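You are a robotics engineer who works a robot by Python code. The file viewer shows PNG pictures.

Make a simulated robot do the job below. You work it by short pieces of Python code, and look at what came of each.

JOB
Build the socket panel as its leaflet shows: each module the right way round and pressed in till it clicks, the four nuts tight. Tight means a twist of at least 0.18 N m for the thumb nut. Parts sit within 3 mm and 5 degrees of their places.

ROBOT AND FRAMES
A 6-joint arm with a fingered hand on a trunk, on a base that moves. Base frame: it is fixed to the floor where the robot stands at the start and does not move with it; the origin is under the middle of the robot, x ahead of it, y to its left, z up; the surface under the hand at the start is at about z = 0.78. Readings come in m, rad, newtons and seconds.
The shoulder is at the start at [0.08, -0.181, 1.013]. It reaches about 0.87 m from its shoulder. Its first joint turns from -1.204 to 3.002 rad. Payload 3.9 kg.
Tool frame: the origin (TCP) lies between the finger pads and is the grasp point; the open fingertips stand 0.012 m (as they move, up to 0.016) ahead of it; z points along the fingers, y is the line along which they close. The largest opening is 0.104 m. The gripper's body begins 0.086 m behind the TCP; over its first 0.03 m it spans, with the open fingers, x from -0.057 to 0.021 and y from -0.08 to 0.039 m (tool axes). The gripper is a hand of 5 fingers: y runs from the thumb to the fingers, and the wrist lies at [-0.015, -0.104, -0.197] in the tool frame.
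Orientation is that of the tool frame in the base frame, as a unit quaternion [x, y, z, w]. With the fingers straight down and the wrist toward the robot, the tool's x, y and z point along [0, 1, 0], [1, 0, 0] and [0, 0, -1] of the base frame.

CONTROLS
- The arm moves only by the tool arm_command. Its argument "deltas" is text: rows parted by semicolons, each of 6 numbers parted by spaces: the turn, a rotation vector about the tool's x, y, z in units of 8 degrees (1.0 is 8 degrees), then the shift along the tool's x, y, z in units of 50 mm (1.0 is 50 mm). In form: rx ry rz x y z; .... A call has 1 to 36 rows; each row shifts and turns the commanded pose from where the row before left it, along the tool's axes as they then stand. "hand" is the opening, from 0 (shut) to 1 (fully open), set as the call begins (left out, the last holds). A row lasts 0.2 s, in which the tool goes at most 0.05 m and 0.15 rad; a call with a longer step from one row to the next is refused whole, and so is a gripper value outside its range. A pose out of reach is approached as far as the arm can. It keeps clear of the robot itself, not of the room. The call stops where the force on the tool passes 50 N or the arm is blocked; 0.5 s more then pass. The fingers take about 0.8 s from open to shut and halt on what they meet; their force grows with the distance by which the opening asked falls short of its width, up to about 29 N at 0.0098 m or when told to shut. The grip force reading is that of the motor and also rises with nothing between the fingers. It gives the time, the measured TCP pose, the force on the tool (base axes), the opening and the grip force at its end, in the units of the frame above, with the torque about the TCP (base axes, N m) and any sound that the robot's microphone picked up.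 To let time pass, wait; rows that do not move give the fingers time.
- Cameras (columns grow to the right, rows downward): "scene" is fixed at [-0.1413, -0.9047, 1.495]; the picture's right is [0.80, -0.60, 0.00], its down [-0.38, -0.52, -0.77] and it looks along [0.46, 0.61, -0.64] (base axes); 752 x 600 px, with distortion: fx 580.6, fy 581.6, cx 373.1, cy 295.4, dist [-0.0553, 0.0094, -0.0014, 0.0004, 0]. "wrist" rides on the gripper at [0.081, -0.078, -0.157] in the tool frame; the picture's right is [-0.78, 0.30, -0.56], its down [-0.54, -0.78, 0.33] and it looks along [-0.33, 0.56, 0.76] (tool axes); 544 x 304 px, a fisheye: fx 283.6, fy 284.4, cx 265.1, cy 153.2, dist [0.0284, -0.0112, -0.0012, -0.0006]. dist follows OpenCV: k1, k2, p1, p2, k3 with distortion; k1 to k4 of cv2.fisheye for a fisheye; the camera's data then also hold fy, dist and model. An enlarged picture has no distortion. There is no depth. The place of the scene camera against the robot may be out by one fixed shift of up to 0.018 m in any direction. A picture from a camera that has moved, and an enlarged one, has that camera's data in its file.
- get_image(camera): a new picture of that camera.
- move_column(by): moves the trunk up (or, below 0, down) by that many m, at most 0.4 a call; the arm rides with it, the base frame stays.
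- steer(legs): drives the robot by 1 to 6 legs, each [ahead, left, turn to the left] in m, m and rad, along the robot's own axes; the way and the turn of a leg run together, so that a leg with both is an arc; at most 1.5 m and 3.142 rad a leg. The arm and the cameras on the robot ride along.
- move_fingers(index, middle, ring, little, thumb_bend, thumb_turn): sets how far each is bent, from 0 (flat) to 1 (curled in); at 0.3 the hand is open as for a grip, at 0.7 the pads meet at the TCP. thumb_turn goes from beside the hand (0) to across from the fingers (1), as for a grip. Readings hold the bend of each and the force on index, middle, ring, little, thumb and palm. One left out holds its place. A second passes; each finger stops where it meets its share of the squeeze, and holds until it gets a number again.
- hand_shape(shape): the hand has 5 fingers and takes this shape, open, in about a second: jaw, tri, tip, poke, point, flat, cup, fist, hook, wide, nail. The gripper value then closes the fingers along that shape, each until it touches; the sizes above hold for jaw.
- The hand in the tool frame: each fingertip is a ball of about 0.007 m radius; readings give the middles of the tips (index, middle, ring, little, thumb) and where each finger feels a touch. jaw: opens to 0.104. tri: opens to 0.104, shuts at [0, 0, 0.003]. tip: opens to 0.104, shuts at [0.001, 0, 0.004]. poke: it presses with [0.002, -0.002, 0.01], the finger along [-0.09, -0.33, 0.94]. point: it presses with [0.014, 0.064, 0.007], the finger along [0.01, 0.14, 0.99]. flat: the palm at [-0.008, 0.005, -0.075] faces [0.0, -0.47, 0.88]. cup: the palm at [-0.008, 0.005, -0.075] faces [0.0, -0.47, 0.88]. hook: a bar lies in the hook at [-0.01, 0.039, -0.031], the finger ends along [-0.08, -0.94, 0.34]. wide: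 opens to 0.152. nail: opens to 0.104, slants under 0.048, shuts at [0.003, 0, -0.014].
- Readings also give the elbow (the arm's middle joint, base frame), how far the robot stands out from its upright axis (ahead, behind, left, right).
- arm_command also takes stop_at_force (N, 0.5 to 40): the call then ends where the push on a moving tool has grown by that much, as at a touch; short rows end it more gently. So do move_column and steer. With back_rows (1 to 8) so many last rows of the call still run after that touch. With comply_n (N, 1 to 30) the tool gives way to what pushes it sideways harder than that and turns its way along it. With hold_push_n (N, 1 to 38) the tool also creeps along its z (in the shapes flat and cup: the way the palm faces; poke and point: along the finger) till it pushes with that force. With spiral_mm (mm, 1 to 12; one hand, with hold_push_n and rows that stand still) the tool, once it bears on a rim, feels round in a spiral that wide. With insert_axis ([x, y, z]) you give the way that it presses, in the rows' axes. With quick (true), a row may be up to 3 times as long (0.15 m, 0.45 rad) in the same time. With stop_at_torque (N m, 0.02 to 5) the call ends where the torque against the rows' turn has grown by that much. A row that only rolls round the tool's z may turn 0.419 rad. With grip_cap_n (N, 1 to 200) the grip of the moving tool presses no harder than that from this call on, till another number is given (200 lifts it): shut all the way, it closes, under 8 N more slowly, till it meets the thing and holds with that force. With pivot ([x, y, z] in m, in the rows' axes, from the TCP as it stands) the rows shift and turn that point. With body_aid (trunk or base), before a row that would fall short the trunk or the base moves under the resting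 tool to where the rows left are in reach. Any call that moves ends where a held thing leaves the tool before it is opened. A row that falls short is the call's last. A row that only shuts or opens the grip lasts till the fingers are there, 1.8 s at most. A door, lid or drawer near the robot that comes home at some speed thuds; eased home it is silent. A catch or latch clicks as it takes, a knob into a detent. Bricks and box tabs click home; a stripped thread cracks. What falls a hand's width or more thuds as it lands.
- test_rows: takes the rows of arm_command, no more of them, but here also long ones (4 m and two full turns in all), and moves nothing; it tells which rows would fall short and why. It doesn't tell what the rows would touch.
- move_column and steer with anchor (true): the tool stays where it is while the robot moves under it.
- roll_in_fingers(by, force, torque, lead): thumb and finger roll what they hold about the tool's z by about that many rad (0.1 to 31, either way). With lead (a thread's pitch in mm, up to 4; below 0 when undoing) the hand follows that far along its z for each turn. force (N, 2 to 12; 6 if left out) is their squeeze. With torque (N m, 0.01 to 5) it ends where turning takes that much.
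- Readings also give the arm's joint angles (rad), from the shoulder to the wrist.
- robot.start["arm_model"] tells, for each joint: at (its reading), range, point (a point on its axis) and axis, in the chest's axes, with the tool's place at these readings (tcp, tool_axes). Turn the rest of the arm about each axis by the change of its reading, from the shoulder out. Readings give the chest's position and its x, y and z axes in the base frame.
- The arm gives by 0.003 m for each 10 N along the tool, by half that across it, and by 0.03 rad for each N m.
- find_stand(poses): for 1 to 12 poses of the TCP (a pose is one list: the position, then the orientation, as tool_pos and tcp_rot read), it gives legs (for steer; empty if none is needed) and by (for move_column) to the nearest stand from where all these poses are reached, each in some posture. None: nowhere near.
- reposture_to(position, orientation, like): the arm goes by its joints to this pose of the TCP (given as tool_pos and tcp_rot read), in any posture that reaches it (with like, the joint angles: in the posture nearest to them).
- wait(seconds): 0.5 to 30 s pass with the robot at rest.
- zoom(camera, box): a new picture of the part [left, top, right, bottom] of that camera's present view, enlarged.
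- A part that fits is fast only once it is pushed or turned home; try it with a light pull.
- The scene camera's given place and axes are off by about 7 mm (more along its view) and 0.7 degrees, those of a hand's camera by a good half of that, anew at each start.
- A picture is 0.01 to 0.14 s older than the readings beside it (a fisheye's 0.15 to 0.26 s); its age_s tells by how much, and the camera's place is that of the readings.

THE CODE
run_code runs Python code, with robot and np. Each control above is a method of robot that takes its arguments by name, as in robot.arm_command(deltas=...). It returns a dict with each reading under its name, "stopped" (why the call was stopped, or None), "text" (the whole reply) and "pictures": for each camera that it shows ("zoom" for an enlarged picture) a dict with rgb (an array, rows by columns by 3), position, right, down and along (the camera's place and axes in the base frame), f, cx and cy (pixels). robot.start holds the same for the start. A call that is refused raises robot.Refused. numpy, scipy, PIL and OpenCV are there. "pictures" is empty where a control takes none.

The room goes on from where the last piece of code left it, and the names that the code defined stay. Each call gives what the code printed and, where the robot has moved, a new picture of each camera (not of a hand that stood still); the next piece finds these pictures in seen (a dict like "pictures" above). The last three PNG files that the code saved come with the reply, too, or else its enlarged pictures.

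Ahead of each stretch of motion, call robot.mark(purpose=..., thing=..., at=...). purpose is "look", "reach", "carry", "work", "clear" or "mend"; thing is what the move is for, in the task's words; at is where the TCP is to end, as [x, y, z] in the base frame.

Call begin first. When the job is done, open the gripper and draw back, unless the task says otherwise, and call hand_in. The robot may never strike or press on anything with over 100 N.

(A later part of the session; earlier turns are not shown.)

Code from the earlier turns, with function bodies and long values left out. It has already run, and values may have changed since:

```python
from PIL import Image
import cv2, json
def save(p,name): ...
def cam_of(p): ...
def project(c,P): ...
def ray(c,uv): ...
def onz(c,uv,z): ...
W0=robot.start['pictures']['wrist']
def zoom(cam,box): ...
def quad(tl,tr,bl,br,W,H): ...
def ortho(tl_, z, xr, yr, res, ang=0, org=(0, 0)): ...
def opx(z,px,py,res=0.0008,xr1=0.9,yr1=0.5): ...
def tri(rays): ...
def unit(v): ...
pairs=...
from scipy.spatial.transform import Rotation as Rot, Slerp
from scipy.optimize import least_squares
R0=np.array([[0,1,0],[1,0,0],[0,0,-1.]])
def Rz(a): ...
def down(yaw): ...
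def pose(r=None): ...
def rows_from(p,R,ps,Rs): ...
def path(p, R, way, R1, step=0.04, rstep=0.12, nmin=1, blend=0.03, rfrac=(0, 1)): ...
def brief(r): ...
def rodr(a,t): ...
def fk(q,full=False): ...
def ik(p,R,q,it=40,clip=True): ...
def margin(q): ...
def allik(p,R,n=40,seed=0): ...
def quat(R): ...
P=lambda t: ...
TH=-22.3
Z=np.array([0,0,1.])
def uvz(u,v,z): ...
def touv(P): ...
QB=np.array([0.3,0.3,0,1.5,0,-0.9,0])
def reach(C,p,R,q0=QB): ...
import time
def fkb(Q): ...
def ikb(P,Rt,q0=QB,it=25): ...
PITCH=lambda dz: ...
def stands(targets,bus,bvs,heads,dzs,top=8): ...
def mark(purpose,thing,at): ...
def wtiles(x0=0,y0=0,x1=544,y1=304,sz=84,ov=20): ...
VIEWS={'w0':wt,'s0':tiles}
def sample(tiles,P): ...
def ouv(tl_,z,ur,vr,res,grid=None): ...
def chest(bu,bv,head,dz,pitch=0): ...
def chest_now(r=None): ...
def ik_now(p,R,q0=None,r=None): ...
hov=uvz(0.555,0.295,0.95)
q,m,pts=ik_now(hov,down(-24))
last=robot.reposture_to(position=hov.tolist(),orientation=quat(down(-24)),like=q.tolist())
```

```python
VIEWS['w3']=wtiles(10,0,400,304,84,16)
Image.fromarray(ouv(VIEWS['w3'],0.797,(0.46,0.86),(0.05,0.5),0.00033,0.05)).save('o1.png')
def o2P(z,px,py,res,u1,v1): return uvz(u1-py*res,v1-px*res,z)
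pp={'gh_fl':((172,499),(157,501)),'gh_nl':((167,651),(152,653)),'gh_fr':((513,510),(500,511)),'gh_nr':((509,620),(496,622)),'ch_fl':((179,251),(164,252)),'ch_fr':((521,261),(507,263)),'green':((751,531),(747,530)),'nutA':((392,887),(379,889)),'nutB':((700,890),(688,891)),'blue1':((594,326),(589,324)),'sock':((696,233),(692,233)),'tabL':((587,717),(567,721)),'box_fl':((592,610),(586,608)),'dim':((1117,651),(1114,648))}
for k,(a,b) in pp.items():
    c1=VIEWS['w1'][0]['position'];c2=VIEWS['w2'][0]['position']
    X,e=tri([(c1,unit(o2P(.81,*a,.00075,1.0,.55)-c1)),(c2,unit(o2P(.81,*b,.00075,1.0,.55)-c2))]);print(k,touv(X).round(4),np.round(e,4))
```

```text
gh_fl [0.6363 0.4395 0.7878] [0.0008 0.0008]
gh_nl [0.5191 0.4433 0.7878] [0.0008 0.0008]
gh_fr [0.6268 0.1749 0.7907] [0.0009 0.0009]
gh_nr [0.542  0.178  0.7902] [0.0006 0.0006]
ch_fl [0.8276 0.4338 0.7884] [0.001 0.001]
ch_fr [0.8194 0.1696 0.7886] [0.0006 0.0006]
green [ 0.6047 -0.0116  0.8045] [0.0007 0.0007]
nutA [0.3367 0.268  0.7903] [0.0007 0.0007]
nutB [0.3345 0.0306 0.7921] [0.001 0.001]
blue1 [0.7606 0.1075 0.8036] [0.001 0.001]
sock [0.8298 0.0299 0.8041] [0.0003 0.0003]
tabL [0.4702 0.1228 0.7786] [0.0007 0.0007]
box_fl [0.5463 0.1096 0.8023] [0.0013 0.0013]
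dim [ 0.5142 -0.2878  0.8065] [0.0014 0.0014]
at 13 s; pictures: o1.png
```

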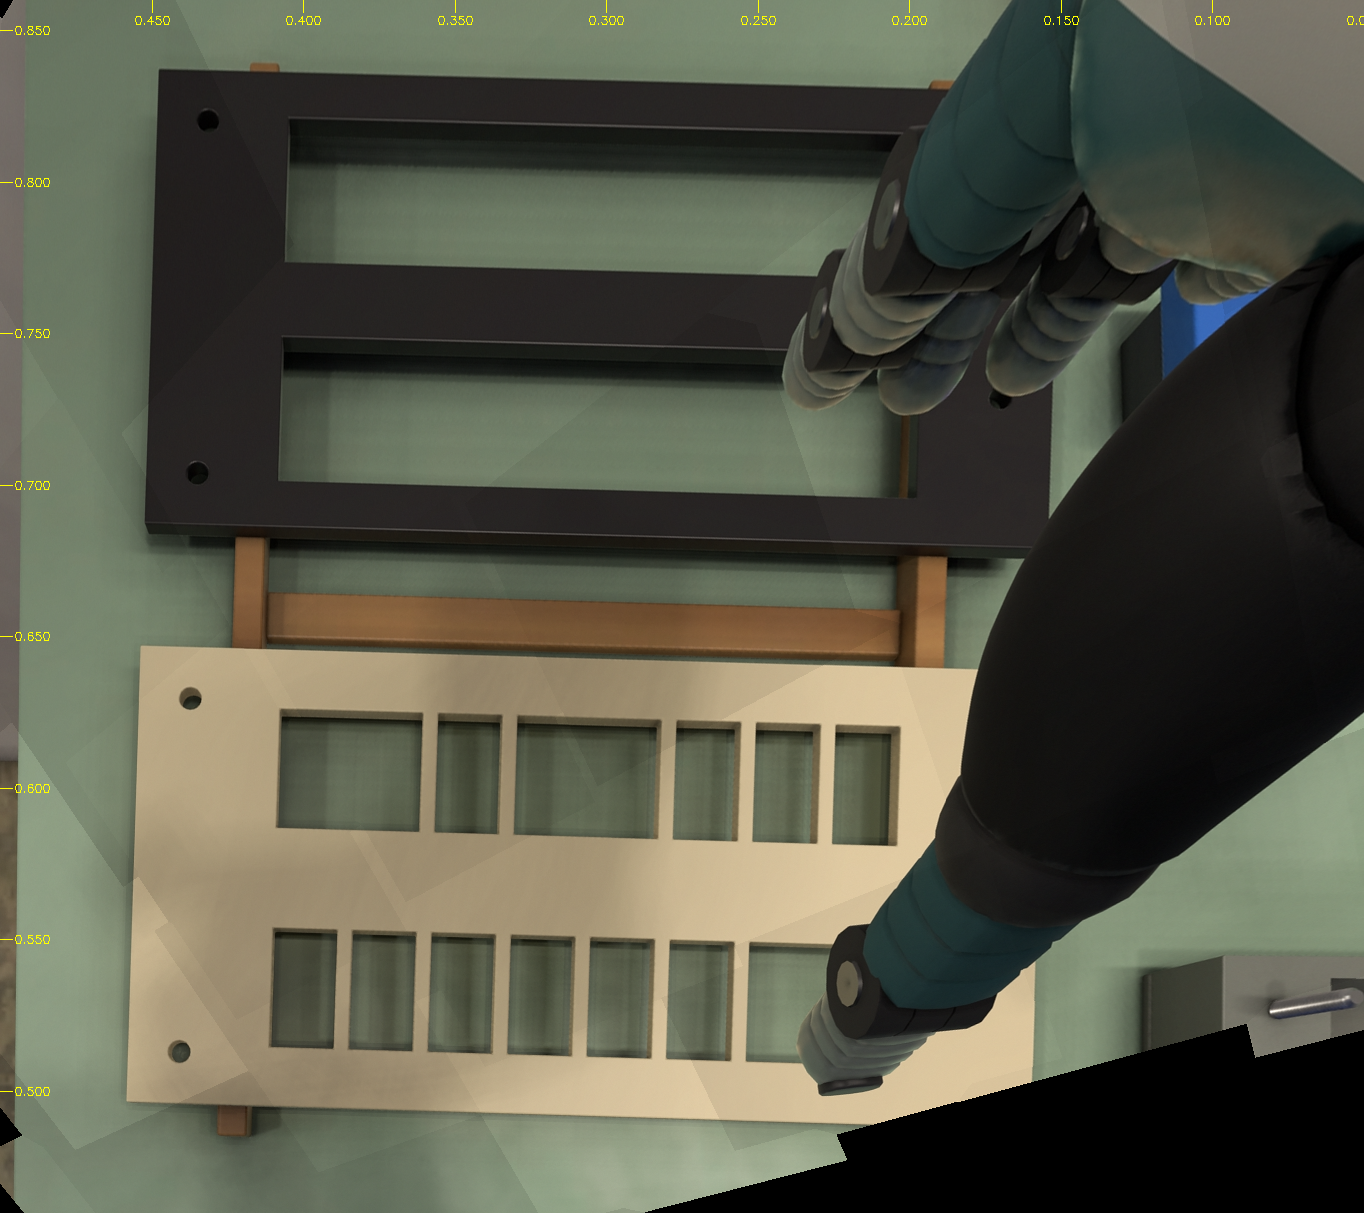

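```python
from scipy.ndimage import map_coordinates, gaussian_filter1d
CAL={'w':np.zeros(6),'s':np.zeros(6)};PV={}
def camRp(t): 
    R=np.stack([t['right'],t['down'],t['along']],1);u_,s_,v_=np.linalg.svd(R);return u_@v_,np.array(t['position'],float)
def applyd(R,p,d): return R@Rot.from_rotvec(d[:3]).as_matrix(),p+R@d[3:]
def vpose(name,cal=None,pv=None):
    R,p=camRp(VIEWS[name][0]);R,p=applyd(R,p,(cal or CAL)[name[0]])
    d=(PV if pv is None else pv).get(name)
    return (R,p) if d is None else applyd(R,p,d)
def cview(name):
    R,p=vpose(name);return [dict(t,right=R[:,0],down=R[:,1],along=R[:,2],position=p) for t in VIEWS[name]]
def colors(tl_,P):
    # P (n,m,3): each row sampled from one tile
    n,m=P.shape[:2];out=np.zeros((n,m,3));best=np.zeros(n)
    for t in tl_:
        uv=project(t,P.reshape(-1,3)).reshape(n,m,2);H,W=t['rgb'].shape[:2]
        mg=np.minimum(np.minimum(uv[...,0],W-1-uv[...,0]),np.minimum(uv[...,1],H-1-uv[...,1])).min(1)
        mg[(P[:,0]-t['position'])@t['along']<=0]=-1
        sc=np.where(mg>2,t['f']+mg,0);sel=sc>best
        if sel.any():
            out[sel]=cv2.remap(t['rgb'].astype(np.float32),uv[sel][...,0].astype(np.float32),uv[sel][...,1].astype(np.float32),cv2.INTER_LINEAR);best[sel]=sc[sel]
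    return out,best>0
def find_edges(name,P,N,rad,thr=10,first=True,tl_=None):
    # P points on edges, N in-plane normals from the face outward
    tl_=tl_ or cview(name);c=tl_[0]['position'];m=81;s=np.linspace(-rad,rad,m)
    T=np.cross(N,Z) if True else None
    prof=0;ok=np.ones(len(P),bool)
    for k in(-1,0,1):
        a,o=colors(tl_,P[:,None]+k*0.0004*T[:,None]+s[None,:,None]*N[:,None]);prof=prof+a/3;ok&=o
    px=np.linalg.norm(P-c,axis=1).mean()/np.median([t['f'] for t in tl_]);sg=max(1,1.0*px/(s[1]-s[0]))
    g=np.linalg.norm(gaussian_filter1d(prof,sg,axis=1,order=1,mode='nearest'),axis=2)*sg*2.5
    off=np.full(len(P),np.nan)
    for i in np.where(ok)[0]:
        gi=g[i];pk=[j for j in range(2,m-2) if gi[j]>=gi[j-1] and gi[j]>gi[j+1] and gi[j]>max(thr,0.22*gi.max())]
        if not pk: continue
        j=pk[0] if first else max(pk,key=lambda j:gi[j])
        dj=0.5*(gi[j-1]-gi[j+1])/(gi[j-1]-2*gi[j]+gi[j+1]);off[i]=s[j]+dj*(s[1]-s[0])
    good=np.isfinite(off);X=P+np.nan_to_num(off)[:,None]*N
    R,_=camRp(tl_[0]);d=(X-c)@R;d/=np.linalg.norm(d,axis=1,keepdims=True)
    return good,d,off
def rect(cu,cv,lu,lv,out=1,n=(4,4),z=0,fr=0.8):
    P=[];N=[]
    for sg in(1,-1):
        for t in np.linspace(-fr,fr,n[1]): P.append([cu+sg*lu/2,cv+t*lv/2,z]);N.append([sg*out,0,0])
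        for t in np.linspace(-fr,fr,n[0]): P.append([cu+t*lu/2,cv+sg*lv/2,z]);N.append([0,sg*out,0])
    return np.array(P,float),np.array(N,float)
def circ(cu,cv,r,out=1,n=12,z=0):
    a=np.arange(n)*2*np.pi/n;N=np.stack([np.cos(a),np.sin(a),0*a],1);return np.array([cu,cv,z])+r*N,N*out
def cat(L): return np.concatenate([a for a,b in L]),np.concatenate([b for a,b in L])
TOPW=[(0,2),(2,1),(3,2),(5,1),(6,1),(7,1)];BOTW=[(0,1),(1,1),(2,1),(3,1),(4,1),(5,1),(6,2)]
DIM=dict(W=0.150,L=0.298,pitch=0.026,wl=0.039,rib=0.005,row=0.036,hu=0.058,hv=0.133,hu2=-0.0265,hr=0.0036,cwl=0.048,cwv=0.2105,bu=0.136,bv=0.228)
def holes(d): return [(d['hu'],d['hv']),(-d['hu'],d['hv']),(d['hu'],-d['hv']),(d['hu2'],-d['hv'])]
def m_grid(d):
    L=[rect(0,0,d['W'],d['L'],1,(10,16))]
    for sg,WS in((1,TOPW),(-1,BOTW)):
        for i,n in WS: L.append(rect(sg*d['row'],(4-i-n/2)*d['pitch'],d['wl'],n*d['pitch']-d['rib'],-1,(3,2),fr=0.6))
    L+=[circ(a,b,d['hr'],-1,8) for a,b in holes(d)]
    return cat(L)
def m_cover(d): return cat([rect(0,0,d['W'],d['L'],1,(10,16))]+[rect(sg*d['row'],0,d['cwl'],d['cwv'],-1,(5,12)) for sg in(1,-1)])
def m_box(d): return cat([rect(0,0,d['W'],d['L'],1,(10,16)),rect(0,0,d['bu'],d['bv'],-1,(10,16))])
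def opose(o): return Rz(TH+o[3]),uvz(*o[:3])
def world(o,PN): R,p=opose(o);return PN[0]@R.T+p,PN[1]@R.T
OBJ={'grid':np.array([0.569,0.309,0.797,-1.5]),'cover':np.array([0.759,0.302,0.797,-1.5]),'box':np.array([0.470,-0.04,0.805,-0.5])}
MOD={'grid':m_grid,'cover':m_cover,'box':m_box}
def show(name,objs,z,ur,vr,res,fn=None,grid=0.05):
    tl_=cview(name);im=ouv(tl_,z,ur,vr,res,grid);c=tl_[0]['position']
    for k in objs:
        P=world(OBJ[k],MOD[k](DIM))[0] if isinstance(k,str) else np.atleast_2d(k)
        P=c+(P-c)*((z-c[2])/(P[:,2]-c[2]))[:,None]
        for q in touv(P): cv2.circle(im,(int(round((vr[1]-q[1])/res*8)),int(round((ur[1]-q[0])/res*8))),10,(255,0,255),-1,cv2.LINE_AA,3)
    if fn: Image.fromarray(im).save(fn)
    return im
ims=[show(n,['grid','cover','box'],0.8,(0.37,0.87),(-0.22,0.48),0.0009) for n in['w0','w1','w2','s1']]
Image.fromarray(np.vstack([np.hstack(ims[:2]),np.hstack(ims[2:])])).save('o1.png')
```

```text
at 13 s; pictures: o1.png
```

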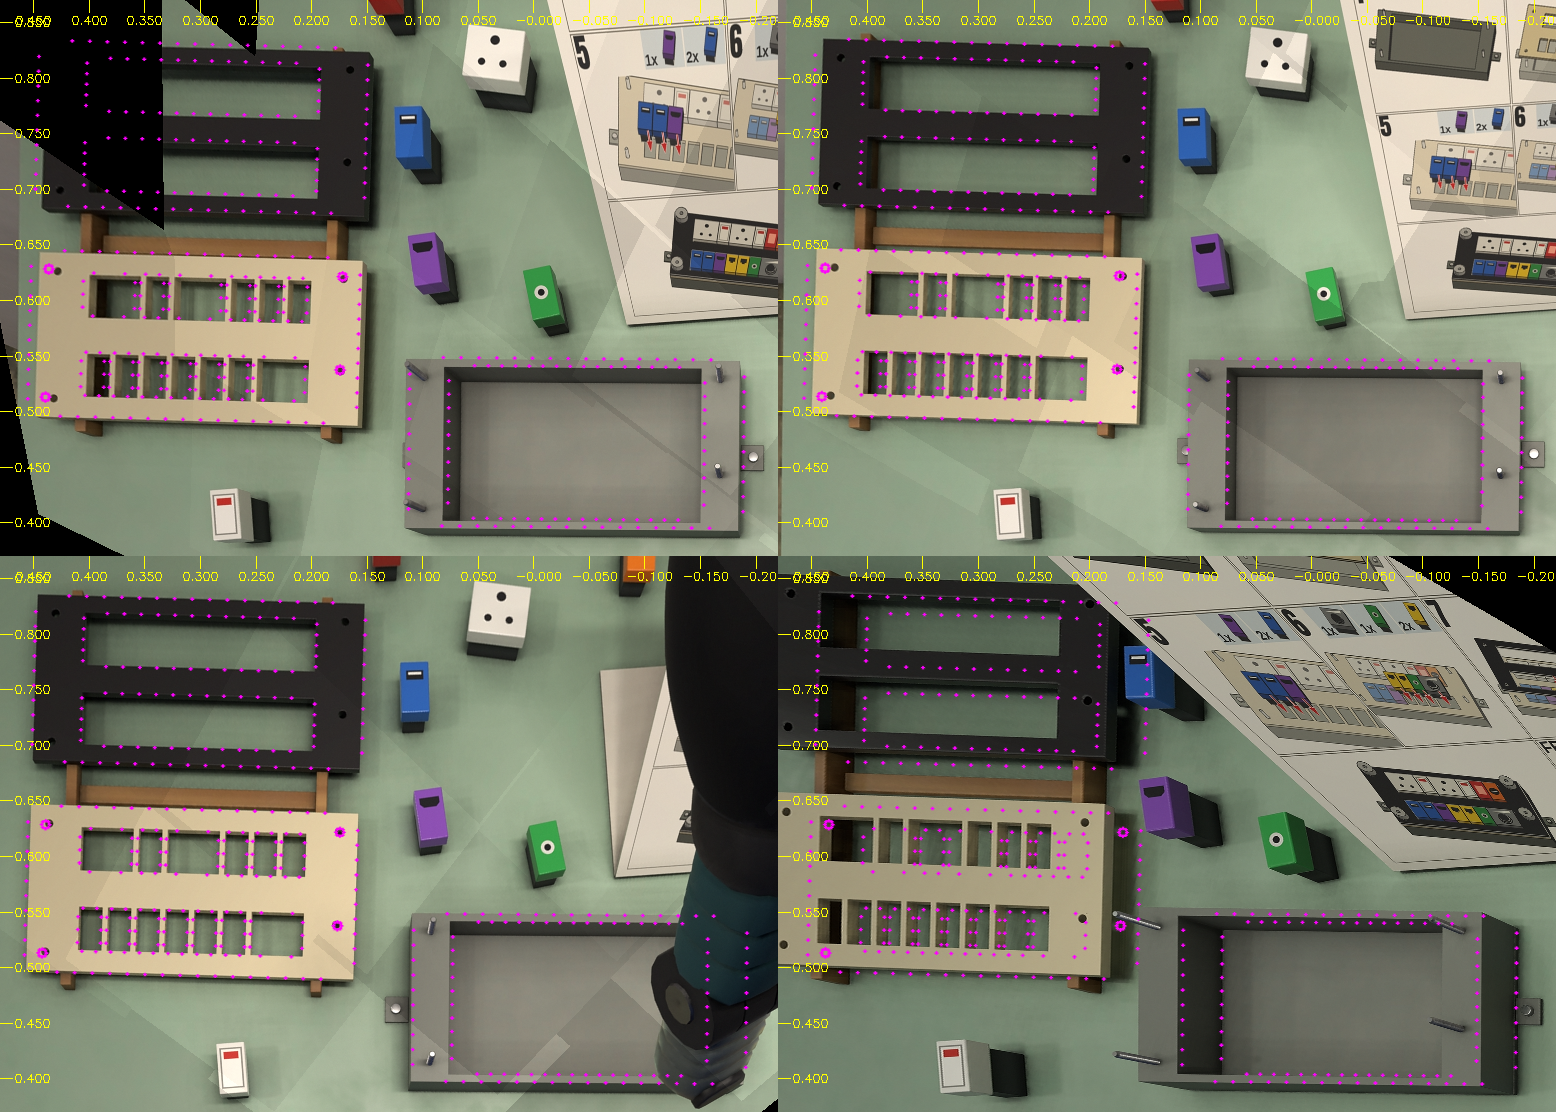

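```python
PT=[]
def addpt(key,name,P):
    R,p=camRp(VIEWS[name][0]);PT.append((key,name,unit((P-p)@R)))
for k,(a,b) in pairs.items():
    if k.startswith('st_'): continue
    addpt(k,'s0',opx(.8,*a));addpt(k,'w0',opx(.8,*b))
addpt('ch_nl','w0',opx(.8,464,114));addpt('sock','w0',opx(.8,981,144));addpt('dim','w0',opx(.8,1203,663));addpt('dim','s0',opx(.8,1164,643))
pp2=dict(pp,ch_nl=((174,403),(159,404)),ch_nr=((517,371),(504,373)))
for k,(a,b) in pp2.items():
    addpt(k,'w1',o2P(.81,*a,.00075,1.0,.55));addpt(k,'w2',o2P(.81,*b,.00075,1.0,.55))
for k,a in dict(tab=(1000,721),blue2=(1190,807),box_fr=(985,613),box_nl=(590,808)).items(): addpt(k,'w1',o2P(.81,*a,.00075,1.0,.55))
for k,a in dict(gh_fl=(190,698),gh_nl=(179,1051),ch_fl=(208,120),ch_nl=(197,472),ch_nr=(1000,398)).items(): addpt(k,'w3',o2P(.797,*a,.00033,.86,.5))
keys=sorted({k for k,_,_ in PT})
X0=np.array([tri([(vpose(n)[1],vpose(n)[0]@d) for kk,n,d in PT if kk==k])[0] for k in keys])
def res(x):
    cal={'w':x[:6],'s':x[6:12]};X=x[12:].reshape(-1,3);r=[]
    vp={n:vpose(n,cal) for n in VIEWS}
    for k,n,d in PT:
        R,p=vp[n];r+=list(np.cross(unit(X[keys.index(k)]-p),R@d)/0.001)
    return np.r_[r,x[:3]/0.006,x[3:6]/0.003,x[6:9]/0.012,x[9:12]/0.015]
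s=least_squares(res,np.r_[np.zeros(12),X0.ravel()],loss='soft_l1');print(s.x[:12].round(4),np.std(s.fun))
CAL={'w':s.x[:6].copy(),'s':s.x[6:12].copy()};XP=dict(zip(keys,touv(s.x[12:].reshape(-1,3))))
for k in keys: print(k,XP[k].round(4))
```

```text
[ 0.0034 -0.0032  0.0062 -0.0055  0.0006 -0.0081  0.0017 -0.008   0.0037
  0.0045  0.0145  0.0087] 0.4965669136997169
blue1 [0.7512 0.116  0.8097]
blue2 [ 0.3877 -0.3342  0.8086]
box_fl [0.5379 0.1187 0.8065]
box_fr [ 0.5332 -0.1792  0.8086]
box_nl [0.387  0.1193 0.809 ]
ch_fl [0.8173 0.4401 0.7991]
ch_fr [0.8088 0.1778 0.7967]
ch_nl [0.7001 0.4439 0.7991]
ch_nr [0.7226 0.1788 0.7994]
dim [ 0.5044 -0.2787  0.811 ]
gh_fl [0.6255 0.4464 0.7985]
gh_fr [0.6172 0.1837 0.7974]
gh_nl [0.5082 0.45   0.7994]
gh_nr [0.5329 0.187  0.7967]
green [ 0.5954 -0.0025  0.8095]
nutA [0.3279 0.2768 0.798 ]
nutB [0.3252 0.0402 0.7965]
sock [0.8209 0.0384 0.8088]
tab [ 0.4583 -0.1903  0.7802]
tabL [0.4617 0.1321 0.783 ]
at 13 s; pictures: none, as the robot has not moved
```

```python
def fit_holes(pre):
    H=np.array(holes(DIM));Xs=np.array([XP[pre+k] for k in('_fl','_nl','_fr','_nr')])
    f=lambda o:(touv(np.c_[H,np.zeros(4)]@opose(o)[0].T+opose(o)[1])-Xs).ravel()
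    return least_squares(f,np.r_[Xs.mean(0),0]).x
DIM['hv']=0.1315;DIM['hu']=0.0585
OBJ['grid']=fit_holes('gh');OBJ['cover']=fit_holes('ch');OBJ['box']=np.array([0.4605,-0.031,0.808,-0.7])
def edge_res(Rp,d,P,N):
    # signed in-plane offset of the seen edge from the model edge, scaled to an angle
    R,p=Rp;D_=d@R.T;T=np.cross(N,Z);n=np.cross(T,P-p);n/=np.linalg.norm(n,axis=1,keepdims=True)
    return (n*D_).sum(1)
def BA(use,rad,dims=(),free_cal=True,pvs=None,sig=0.0004,free=None,verbose=True):
    global CAL
    obs=[]
    for n,ks in use.items():
        tl_=cview(n)
        for k in ks:
            P,N=world(OBJ[k],MOD[k](DIM));g,d,off=find_edges(n,P,N,rad,tl_=tl_);obs.append((n,k,g,d[g]))
    ks=free or sorted({k for _,k,_,_ in obs});vs=[n for n in use if n[0]=='w'] if pvs is None else pvs
    x0=np.r_[CAL['w'],CAL['s'],np.concatenate([OBJ[k] for k in ks]),[DIM[k] for k in dims],np.concatenate([PV.get(n,np.zeros(6)) for n in vs]+[np.zeros(0)])]
    def unpack(x):
        cal={'w':x[:6],'s':x[6:12]} if free_cal else CAL;i=12;O=dict(OBJ)
        for k in ks:O[k]=x[i:i+len(OBJ[k])];i+=len(OBJ[k])
        dm=dict(DIM,**dict(zip(dims,x[i:i+len(dims)])));i+=len(dims);pv=dict(PV)
        for n in vs: pv[n]=x[i:i+6];i+=6
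        return cal,O,dm,pv
    def f(x,split=False):
        cal,O,dm,pv=unpack(x);r=[];W_={k:world(O[k],MOD[k](dm)) for k in {o[1] for o in obs}};vp={n:vpose(n,cal,pv) for n in use}
        for n,k,g,d in obs: r.append(edge_res(vp[n],d,W_[k][0][g],W_[k][1][g])/(sig*(0.6 if n[0]=='s' else 1)))
        if split: return r
        r=np.concatenate(r);r=np.sign(r)*np.sqrt(np.log1p(r*r))
        pr=[x[:3]/0.006,x[3:6]/0.004,x[6:9]/0.012,x[9:12]/0.015]+[np.r_[pv[n][:3]/PVS[0],pv[n][3:]/PVS[1]] for n in vs]
        return np.r_[r,3*np.concatenate(pr)]
    s=least_squares(f,x0,x_scale='jac',max_nfev=30)
    cal,O,dm,pv=unpack(s.x);CAL={k:v.copy() for k,v in cal.items()};OBJ.update(O);DIM.update(dm);PV.update(pv)
    if verbose:
        print({(n,k):(len(r),round(float(np.median(np.abs(r))),2)) for (n,k,_,_),r in zip(obs,f(s.x,True))})
        if free_cal:print('cal',CAL['w'].round(4),CAL['s'].round(4))
        for k in ks: print(k,OBJ[k].round(4))
        print({k:round(DIM[k],5) for k in dims});print({n:(PV[n]*1000).round(1).tolist() for n in vs})
PVS=(0.0005,0.0003)
use={'w0':['grid','box'],'w1':['grid','cover','box'],'w2':['grid','cover','box'],'w3':['grid','cover'],'s1':['grid','box']}
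t=time.time();BA(use,0.0025,['W','L','bu','bv'],verbose=False);print(time.time()-t)
BA(use,0.0015,list(DIM));print(time.time()-t)
```

```text
16.446402072906494
{('w0', 'grid'): (214, 0.25), ('w0', 'box'): (104, 0.58), ('w1', 'grid'): (214, 0.13), ('w1', 'cover'): (104, 0.4), ('w1', 'box'): (104, 0.41), ('w2', 'grid'): (214, 0.25), ('w2', 'cover'): (120, 0.71), ('w2', 'box'): (81, 0.42), ('w3', 'grid'): (185, 0.25), ('w3', 'cover'): (103, 0.48), ('s1', 'grid'): (214, 0.13), ('s1', 'box'): (99, 0.3)}
cal [ 0.0027 -0.0017  0.0062 -0.0057 -0.0038 -0.0044] [ 0.0001 -0.0062  0.0043  0.0057  0.008   0.0178]
box [ 0.4641 -0.0272  0.8114 -0.7469]
cover [ 0.7572  0.3109  0.8002 -1.9322]
grid [ 0.5669  0.3173  0.8    -1.958 ]
{'W': np.float64(0.14992), 'L': np.float64(0.29596), 'pitch': np.float64(0.02603), 'wl': np.float64(0.03926), 'rib': np.float64(0.0048), 'row': np.float64(0.03603), 'hu': np.float64(0.05806), 'hv': np.float64(0.13117), 'hu2': np.float64(-0.02604), 'hr': np.float64(0.00363), 'cwl': np.float64(0.04808), 'cwv': np.float64(0.2093), 'bu': np.float64(0.1366), 'bv': np.float64(0.2287)}
{'w0': [0.4, 0.1, 0.5, 0.1, -0.3, -0.1], 'w1': [0.4, -0.9, -0.2, -0.3, -0.1, -0.2], 'w2': [-0.7, 1.0, -0.3, 0.4, 0.3, -0.1], 'w3': [-0.2, -0.1, 0.0, -0.3, 0.1, 0.4]}
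28.51937198638916
at 13 s; pictures: none, as the robot has not moved
```

```python
last=robot.hand_shape(shape='tri');brief(last);print(last['fingertips'],last['bend'])
def tool_from_cam(t):
    # tool pose from the wrist camera's given pose (finer than the quaternion)
    R,p=camRp(t);Rt=R@MOUNT_R.T;return p-Rt@MOUNT_P,Rt
Rc,pc=camRp(W0);MOUNT_R=R0.T@Rc;MOUNT_P=R0.T@(pc-np.array(robot.start['tool_pos']));print(MOUNT_P,MOUNT_R.round(4))
for n in['w1','w2','w3']:
    p,R=tool_from_cam(VIEWS[n][0]);print(p.round(4),Rot.from_matrix(R@R0.T).as_euler('zyx',degrees=True).round(2))
def raw(cam): return robot.get_image(camera=cam)['pictures'][cam]
def ccam(t,k):
    R,p=applyd(*camRp(t),CAL[k]);return dict(t,right=R[:,0],down=R[:,1],along=R[:,2],position=p)
def zoomP(cam,P,half,base=None):
    b=base or raw(cam);uv=project(ccam(b,cam[0]),P)[0];Wd,Hd=(544,304) if cam=='wrist' else (752,600)
    hx=half;hy=half if cam=='wrist' else half*0.8
    x=np.clip(uv[0],hx,Wd-hx);y=np.clip(uv[1],hy,Hd-hy)
    return zoom(cam,[x-hx,y-hy,x+hx,y+hy])
def ball(im,c,P,r,col=(255,0,255)):
    d=unit(P-c['position']);a=unit(np.cross(d,[0,0,1.]));b=np.cross(d,a);t=np.linspace(0,2*np.pi,40)[:,None]
    for q in project(c,P+r*(np.cos(t)*a+np.sin(t)*b)):
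        if np.abs(q).max()<5000: cv2.circle(im,(int(q[0]*8),int(q[1]*8)),8,col,-1,cv2.LINE_AA,3)
def tips_world(r=None):
    r=r or last;p,R=pose(r);return p+np.array(r['fingertips'])@R.T
tw=tips_world();ims=[]
for cam,P,h in[('wrist',tw[1],42),('wrist',tw[4],42),('scene',tw[1],30),('scene',tw[4],30)]:
    z=zoomP(cam,P,h);im=z['rgb'].copy();c=ccam(z,cam[0])
    for T in tw: ball(im,c,T,0.007)
    ims.append(im)
Image.fromarray(np.hstack(ims[:2])).save('a.png');Image.fromarray(np.hstack(ims[2:])).save('b.png')
```

```text
t 13.8 stop None pos [0.6251 0.062  0.95  ] yaw/pitch/roll [-24.08   0.06   0.1 ] F [0.1, -0.1, 0.2] T [0.02, -0.03, 0.03] w 0.1024 ff [0.0, 0.1, 0.0, 0.0, 0.1, 0.0] {}
[[0.0078, 0.0575, 0.0034], [-0.0094, 0.0587, 0.0041], [-0.0244, -0.0079, -0.0508], [-0.0355, -0.0085, -0.0542], [0.0004, -0.0594, 0.0018]] [0.31, 0.3, 0.92, 0.92, 0.3, 0.97]
[ 0.0804 -0.0777 -0.1593] [[-0.7756 -0.5347 -0.3355]
 [ 0.2965 -0.7777  0.5543]
 [-0.5573  0.3304  0.7618]]
[ 0.265  -0.3757  1.4235] [ 0.04 -0.11  0.17]
[0.3018 0.0119 1.4246] [ 0.27 -0.08  0.19]
[0.6239 0.0632 0.9494] [-23.92  -0.04   0.09]
at 14 s; pictures: scene, wrist, a.png, b.png
```

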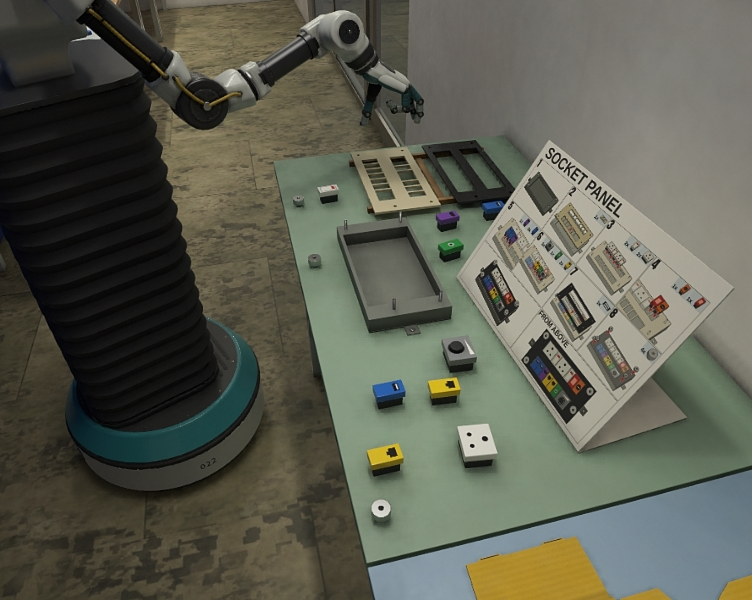

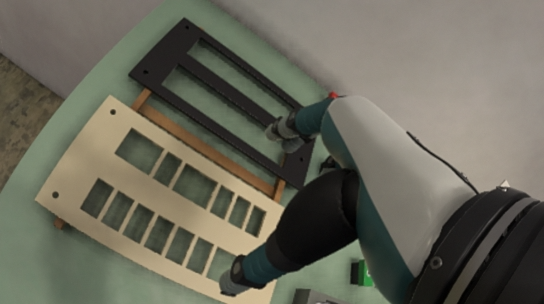

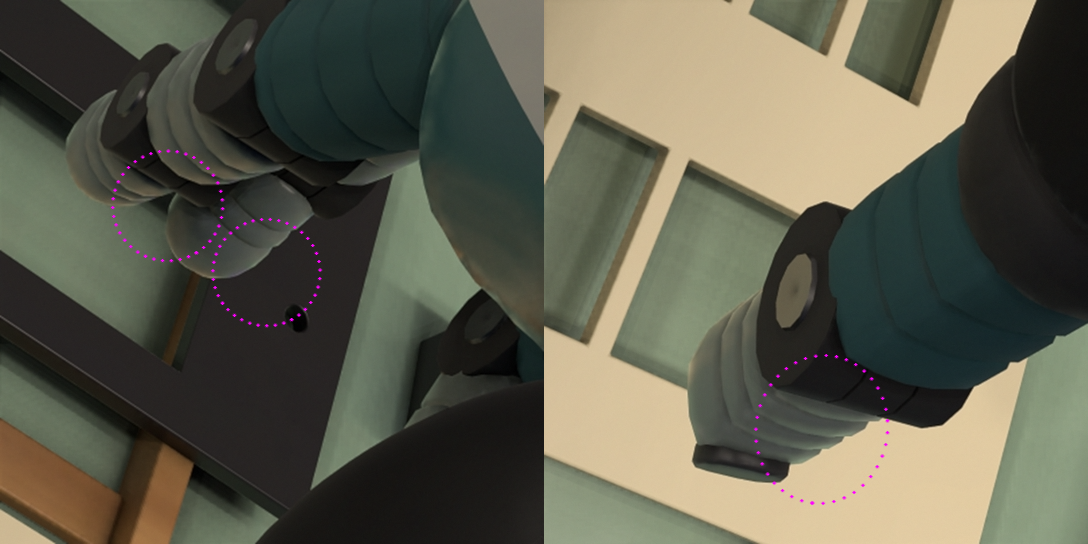

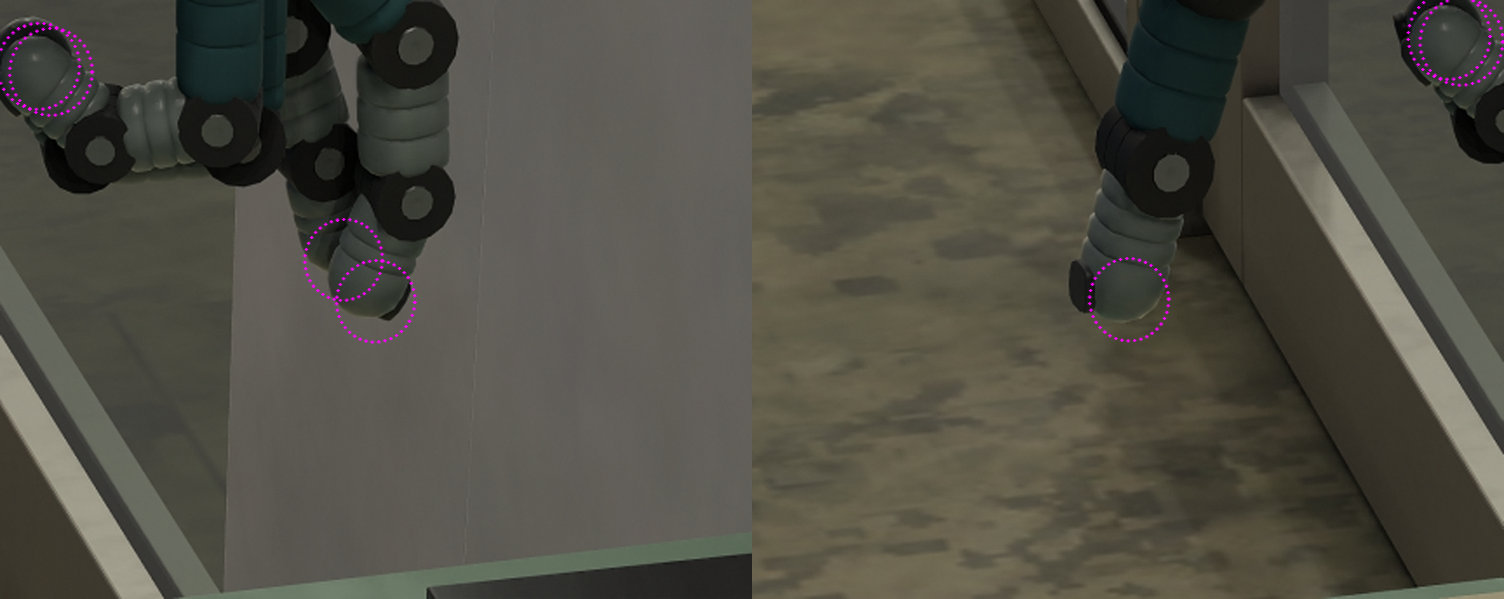

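```python
zs=[zoomP(cam,P,h) for cam,P,h in[('wrist',tw[1],42),('wrist',tw[4],42),('scene',tw[1],30),('scene',tw[4],30)]]
EX=[]
def addex(z,k,uv,P,sig): 
    R,p=camRp(z);EX.append((k,R,p,ray(z,[uv])[0]@R,np.array(P),sig))
addex(zs[0],'w',(122,152),tw[0],0.0003);addex(zs[0],'w',(220,226),tw[1],0.0003);addex(zs[1],'w',(215,402),tw[4],0.0006)
addex(zs[2],'s',(370,277),tw[1],0.0004);addex(zs[3],'s',(375,280),tw[4],0.0004)
def exres(cal):
    r=[]
    for k,R,p,d,P,sig in EX:
        R2,p2=applyd(R,p,cal[k]);r+=list(np.cross(P-p2,R2@d)/sig)
    return np.array(r)
import inspect
def BA(use,rad,dims=(),free_cal=True,pvs=None,sig=0.0004,free=None,verbose=True):
    global CAL
    obs=[]
    for n,ks in use.items():
        tl_=cview(n)
        for k in ks:
            P,N=world(OBJ[k],MOD[k](DIM));g,d,off=find_edges(n,P,N,rad,tl_=tl_);obs.append((n,k,g,d[g]))
    ks=free or sorted({k for _,k,_,_ in obs});vs=[n for n in use if n[0]=='w'] if pvs is None else pvs
    x0=np.r_[CAL['w'],CAL['s'],np.concatenate([OBJ[k] for k in ks]),[DIM[k] for k in dims],np.concatenate([PV.get(n,np.zeros(6)) for n in vs]+[np.zeros(0)])]
    def unpack(x):
        cal={'w':x[:6],'s':x[6:12]} if free_cal else CAL;i=12;O=dict(OBJ)
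        for k in ks:O[k]=x[i:i+len(OBJ[k])];i+=len(OBJ[k])
        dm=dict(DIM,**dict(zip(dims,x[i:i+len(dims)])));i+=len(dims);pv=dict(PV)
        for n in vs: pv[n]=x[i:i+6];i+=6
        return cal,O,dm,pv
    def f(x,split=False):
        cal,O,dm,pv=unpack(x);r=[];W_={k:world(O[k],MOD[k](dm)) for k in {o[1] for o in obs}};vp={n:vpose(n,cal,pv) for n in use}
        for n,k,g,d in obs: r.append(edge_res(vp[n],d,W_[k][0][g],W_[k][1][g])/(sig*(0.6 if n[0]=='s' else 1)))
        if split: return r
        r=np.concatenate(r);r=np.sign(r)*np.sqrt(np.log1p(r*r))
        pr=[x[:3]/0.006,x[3:6]/0.004,x[6:9]/0.012,x[9:12]/0.015,exres(cal)]+[np.r_[pv[n][:3]/PVS[0],pv[n][3:]/PVS[1]] for n in vs]
        return np.r_[r,2*np.concatenate(pr)]
    s=least_squares(f,x0,x_scale='jac',max_nfev=30)
    cal,O,dm,pv=unpack(s.x);CAL={k:v.copy() for k,v in cal.items()};OBJ.update(O);DIM.update(dm);PV.update(pv)
    if verbose:
        print({(n,k):(len(r),round(float(np.median(np.abs(r))),2)) for (n,k,_,_),r in zip(obs,f(s.x,True))})
        if free_cal:print('cal',CAL['w'].round(4),CAL['s'].round(4),'ex',exres(CAL).round(1))
        for k in ks: print(k,OBJ[k].round(4))
        print({k:round(float(DIM[k]),5) for k in dims});print({n:(PV[n]*1000).round(1).tolist() for n in vs})
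PVS=(0.001,0.0005)
BA(use,0.0012,['W','L','pitch','row'])
for r_,t_ in[(robot.start,W0),(last,zs[0])]:
    p,R=pose(r_);print(R.T@(t_['position']-p))
print(zs[0]['position'],VIEWS['w3'][0]['position'])
```

```text
{('w0', 'grid'): (214, 0.22), ('w0', 'box'): (104, 0.56), ('w1', 'grid'): (214, 0.1), ('w1', 'cover'): (105, 0.44), ('w1', 'box'): (104, 0.41), ('w2', 'grid'): (214, 0.2), ('w2', 'cover'): (119, 0.64), ('w2', 'box'): (79, 0.4), ('w3', 'grid'): (185, 0.23), ('w3', 'cover'): (103, 0.43), ('s1', 'grid'): (214, 0.13), ('s1', 'box'): (99, 0.36)}
cal [ 0.0038 -0.0039  0.0022  0.0007  0.0026 -0.0023] [-0.0005 -0.0104  0.0019  0.0127  0.0131  0.0117] ex [-0.3 -1.7  1.1  0.9  0.2  0.3 -0.   3.3 -1.7  0.7 -0.7 -0.1 -1.4  0.6
 -0.6]
box [ 0.4641 -0.0359  0.8111 -0.4761]
cover [ 0.7555  0.3035  0.7993 -1.6716]
grid [ 0.5652  0.309   0.7994 -1.6949]
{'W': 0.1498, 'L': 0.29583, 'pitch': 0.02602, 'row': 0.03599}
{'w0': [0.7, -0.2, 0.6, 0.2, -0.2, -0.4], 'w1': [0.9, -1.1, -0.4, -0.2, -0.3, -0.2], 'w2': [-1.2, 0.7, -0.4, 0.1, 0.8, -1.2], 'w3': [0.1, -0.2, 0.1, -0.6, -0.5, 1.1]}
[ 0.0804 -0.0777 -0.1593]
[ 0.08069668 -0.07963109 -0.15837887]
[0.5855 0.1679 1.1086] [0.5854 0.1679 1.1088]
at 14 s; pictures: 213_zoom.png, 215_zoom.png, 217_zoom.png
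```

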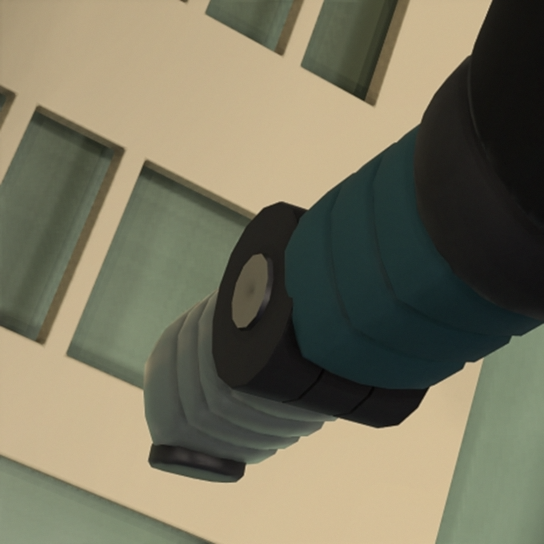

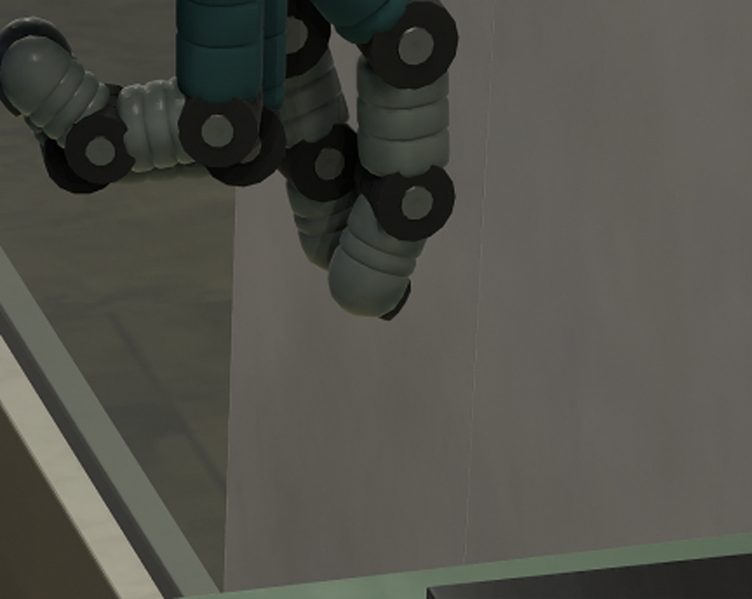

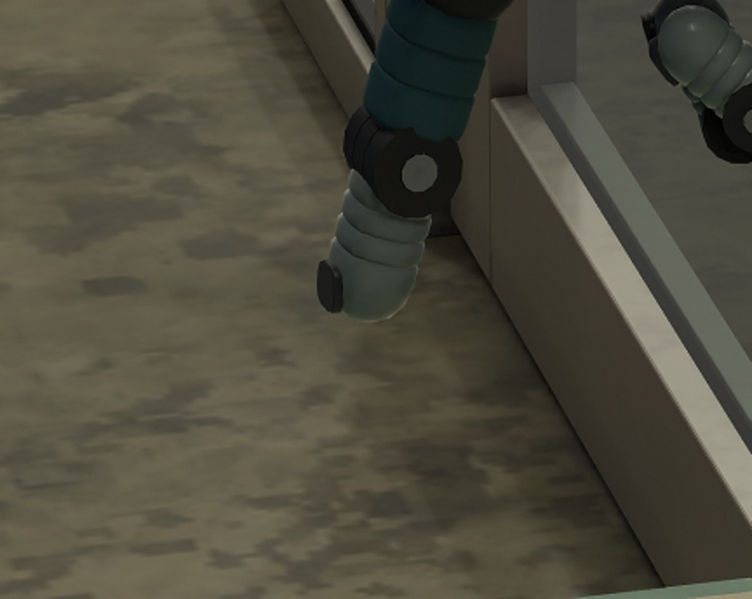

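```python
p_,R_=pose();Rc,pc=applyd(*camRp(zs[0]),CAL['w']);M_R=R_.T@Rc;M_P=R_.T@(pc-p_);print(M_P,M_R.round(4))
def tool_w(name):
    R,p=vpose(name);Rt=R@M_R.T;return p-Rt@M_P,Rt
def ypr(R): return Rot.from_matrix(R@R0.T).as_euler('zyx',degrees=True)
LOG=[]
def cmd(d,**kw):
    global last
    last=robot.arm_command(deltas=d,**kw);LOG.append(last);brief(last)
    extra=[l for l in last['text'].split('\n') if not any(l.startswith(k) for k in KNOWN)]
    if extra: print('  >>',extra)
    return last
KNOWN=['time_s','tool_pos','tcp_rot','wrist_force','torque','width','finger_force','shape','bend','finger forces','fingertips','joint angles','elbow','trunk travel','robot x','stands out','chest']
def go(way,R1=None,test=True,step=0.04,blend=0.03,nmin=1,rfrac=(0,1),tail=0,**kw):
    p,R=pose();R1=R if R1 is None else R1
    way=[way] if np.ndim(way)==1 else way
    ps,Rs=path(p,R,way,R1,step=step,blend=blend,nmin=nmin,rfrac=rfrac)
    d=rows_from(p,R,ps+[ps[-1]]*tail,Rs+[Rs[-1]]*tail)
    if test:
        tx=robot.test_rows(deltas=d)['text']
        if 'fall short:' in tx and 'none' not in tx.split('\n')[0]: print(tx);raise RuntimeError('short')
    cmd(d,**kw);p2,R2=pose();print('   err uvz mm',(touv(p2-np.array(way[-1]))*1000).round(1),'ang',np.degrees(Rot.from_matrix(R2@R1.T).as_rotvec()).round(2))
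    return last
Rg,pg=opose(OBJ['grid']);Rgr=down(TH+OBJ['grid'][3]-5.5);pgr=pg+Rg@np.array([0,0.0092,0])
print(robot.test_rows(deltas='0 0 0 0 0 0.5')['text'])
```

```text
[ 0.07952072 -0.08271141 -0.15964554] [[-0.7776 -0.5362 -0.3284]
 [ 0.2983 -0.7744  0.558 ]
 [-0.5535  0.336   0.7621]]
every row is in reach
fingertips at the last pose, as now bent (base frame): [[0.682, 0.046, 0.922], [0.676, 0.03, 0.921], [0.608, 0.043, 0.976], [0.603, 0.033, 0.981], [0.572, 0.086, 0.923]]
at 14 s; pictures: scene, wrist
```

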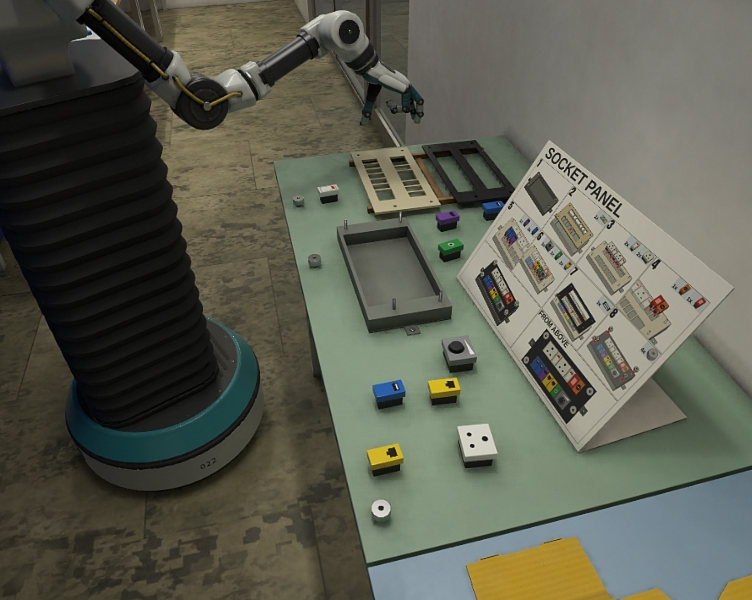

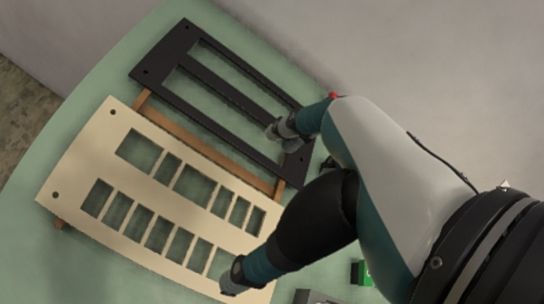

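```python
def go(way,R1=None,test=True,step=0.04,blend=0.03,nmin=1,rfrac=(0,1),tail=0,**kw):
    p,R=pose();R1=R if R1 is None else R1
    way=[way] if np.ndim(way)==1 else way
    ps,Rs=path(p,R,way,R1,step=step,blend=blend,nmin=nmin,rfrac=rfrac)
    d=rows_from(p,R,ps+[ps[-1]]*tail,Rs+[Rs[-1]]*tail)
    if test:
        tx=robot.test_rows(deltas=d)['text']
        if not tx.startswith('every row'): print(tx);raise RuntimeError('short')
    cmd(d,**kw);p2,R2=pose();print('   err uvz mm',(touv(p2-np.array(way[-1]))*1000).round(1),'ang',np.degrees(Rot.from_matrix(R2@R1.T).as_rotvec()).round(2))
    return last
mark('reach','module grid plate',pgr)
go(pgr+0.03*Z,Rgr,hand=0.42)
print(last['fingertips'])
VIEWS['w4']=wtiles(60,60,380,304,84,16)
READ={'w4':last}
def tips_cam(name):
    p,R=tool_w(name);return p+np.array(READ[name]['fingertips'])@R.T
BA({'w4':['grid']},0.002,free_cal=False,free=['box'],pvs=['w4'])
p,R=tool_w('w4');print('cam tool - reading',touv(p-pose()[0])*1000,ypr(R))
z=zoomP('wrist',pose()[0],45);im=z['rgb'].copy();R_,p_=vpose('w4');c=dict(z,right=R_[:,0],down=R_[:,1],along=R_[:,2],position=p_)
for T in tips_cam('w4'): ball(im,c,T,0.007)
Image.fromarray(im).resize((1088,1088),Image.BICUBIC).save('a.png')
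```

```text
t 15.6 stop None pos [0.6438 0.0813 0.8275] yaw/pitch/roll [-29.33   0.04  -0.16] F [0.8, 0.1, 0.0] T [-0.01, -0.05, 0.0] w 0.0438 ff [0.1, 0.1, 0.0, 0.1, 0.1, 0.0] {}
  >> ["joints allow a turn about the tool's z of: [0.698, -1.222]"]
   err uvz mm [-0.7  1.3 -1.9] ang [-0.16  0.04  0.16]
[[0.0092, 0.0283, 0.0041], [-0.0092, 0.029, 0.0032], [-0.0245, -0.0066, -0.0544], [-0.0359, -0.0076, -0.0624], [-0.0006, -0.0294, 0.0036]]
{('w4', 'grid'): (147, 0.5)}
box [ 4.6410000e-01 -3.1837793e+03  9.9810990e+02 -6.4798374e+03]
{}
{'w4': [0.0, 0.3, -1.0, -1.4, -0.5, -1.4]}
cam tool - reading [ 0.16687191 -0.31164067  0.41780139] [-2.94538168e+01 -2.45591155e-02 -3.89476858e-02]
at 16 s; pictures: scene, wrist, a.png
```

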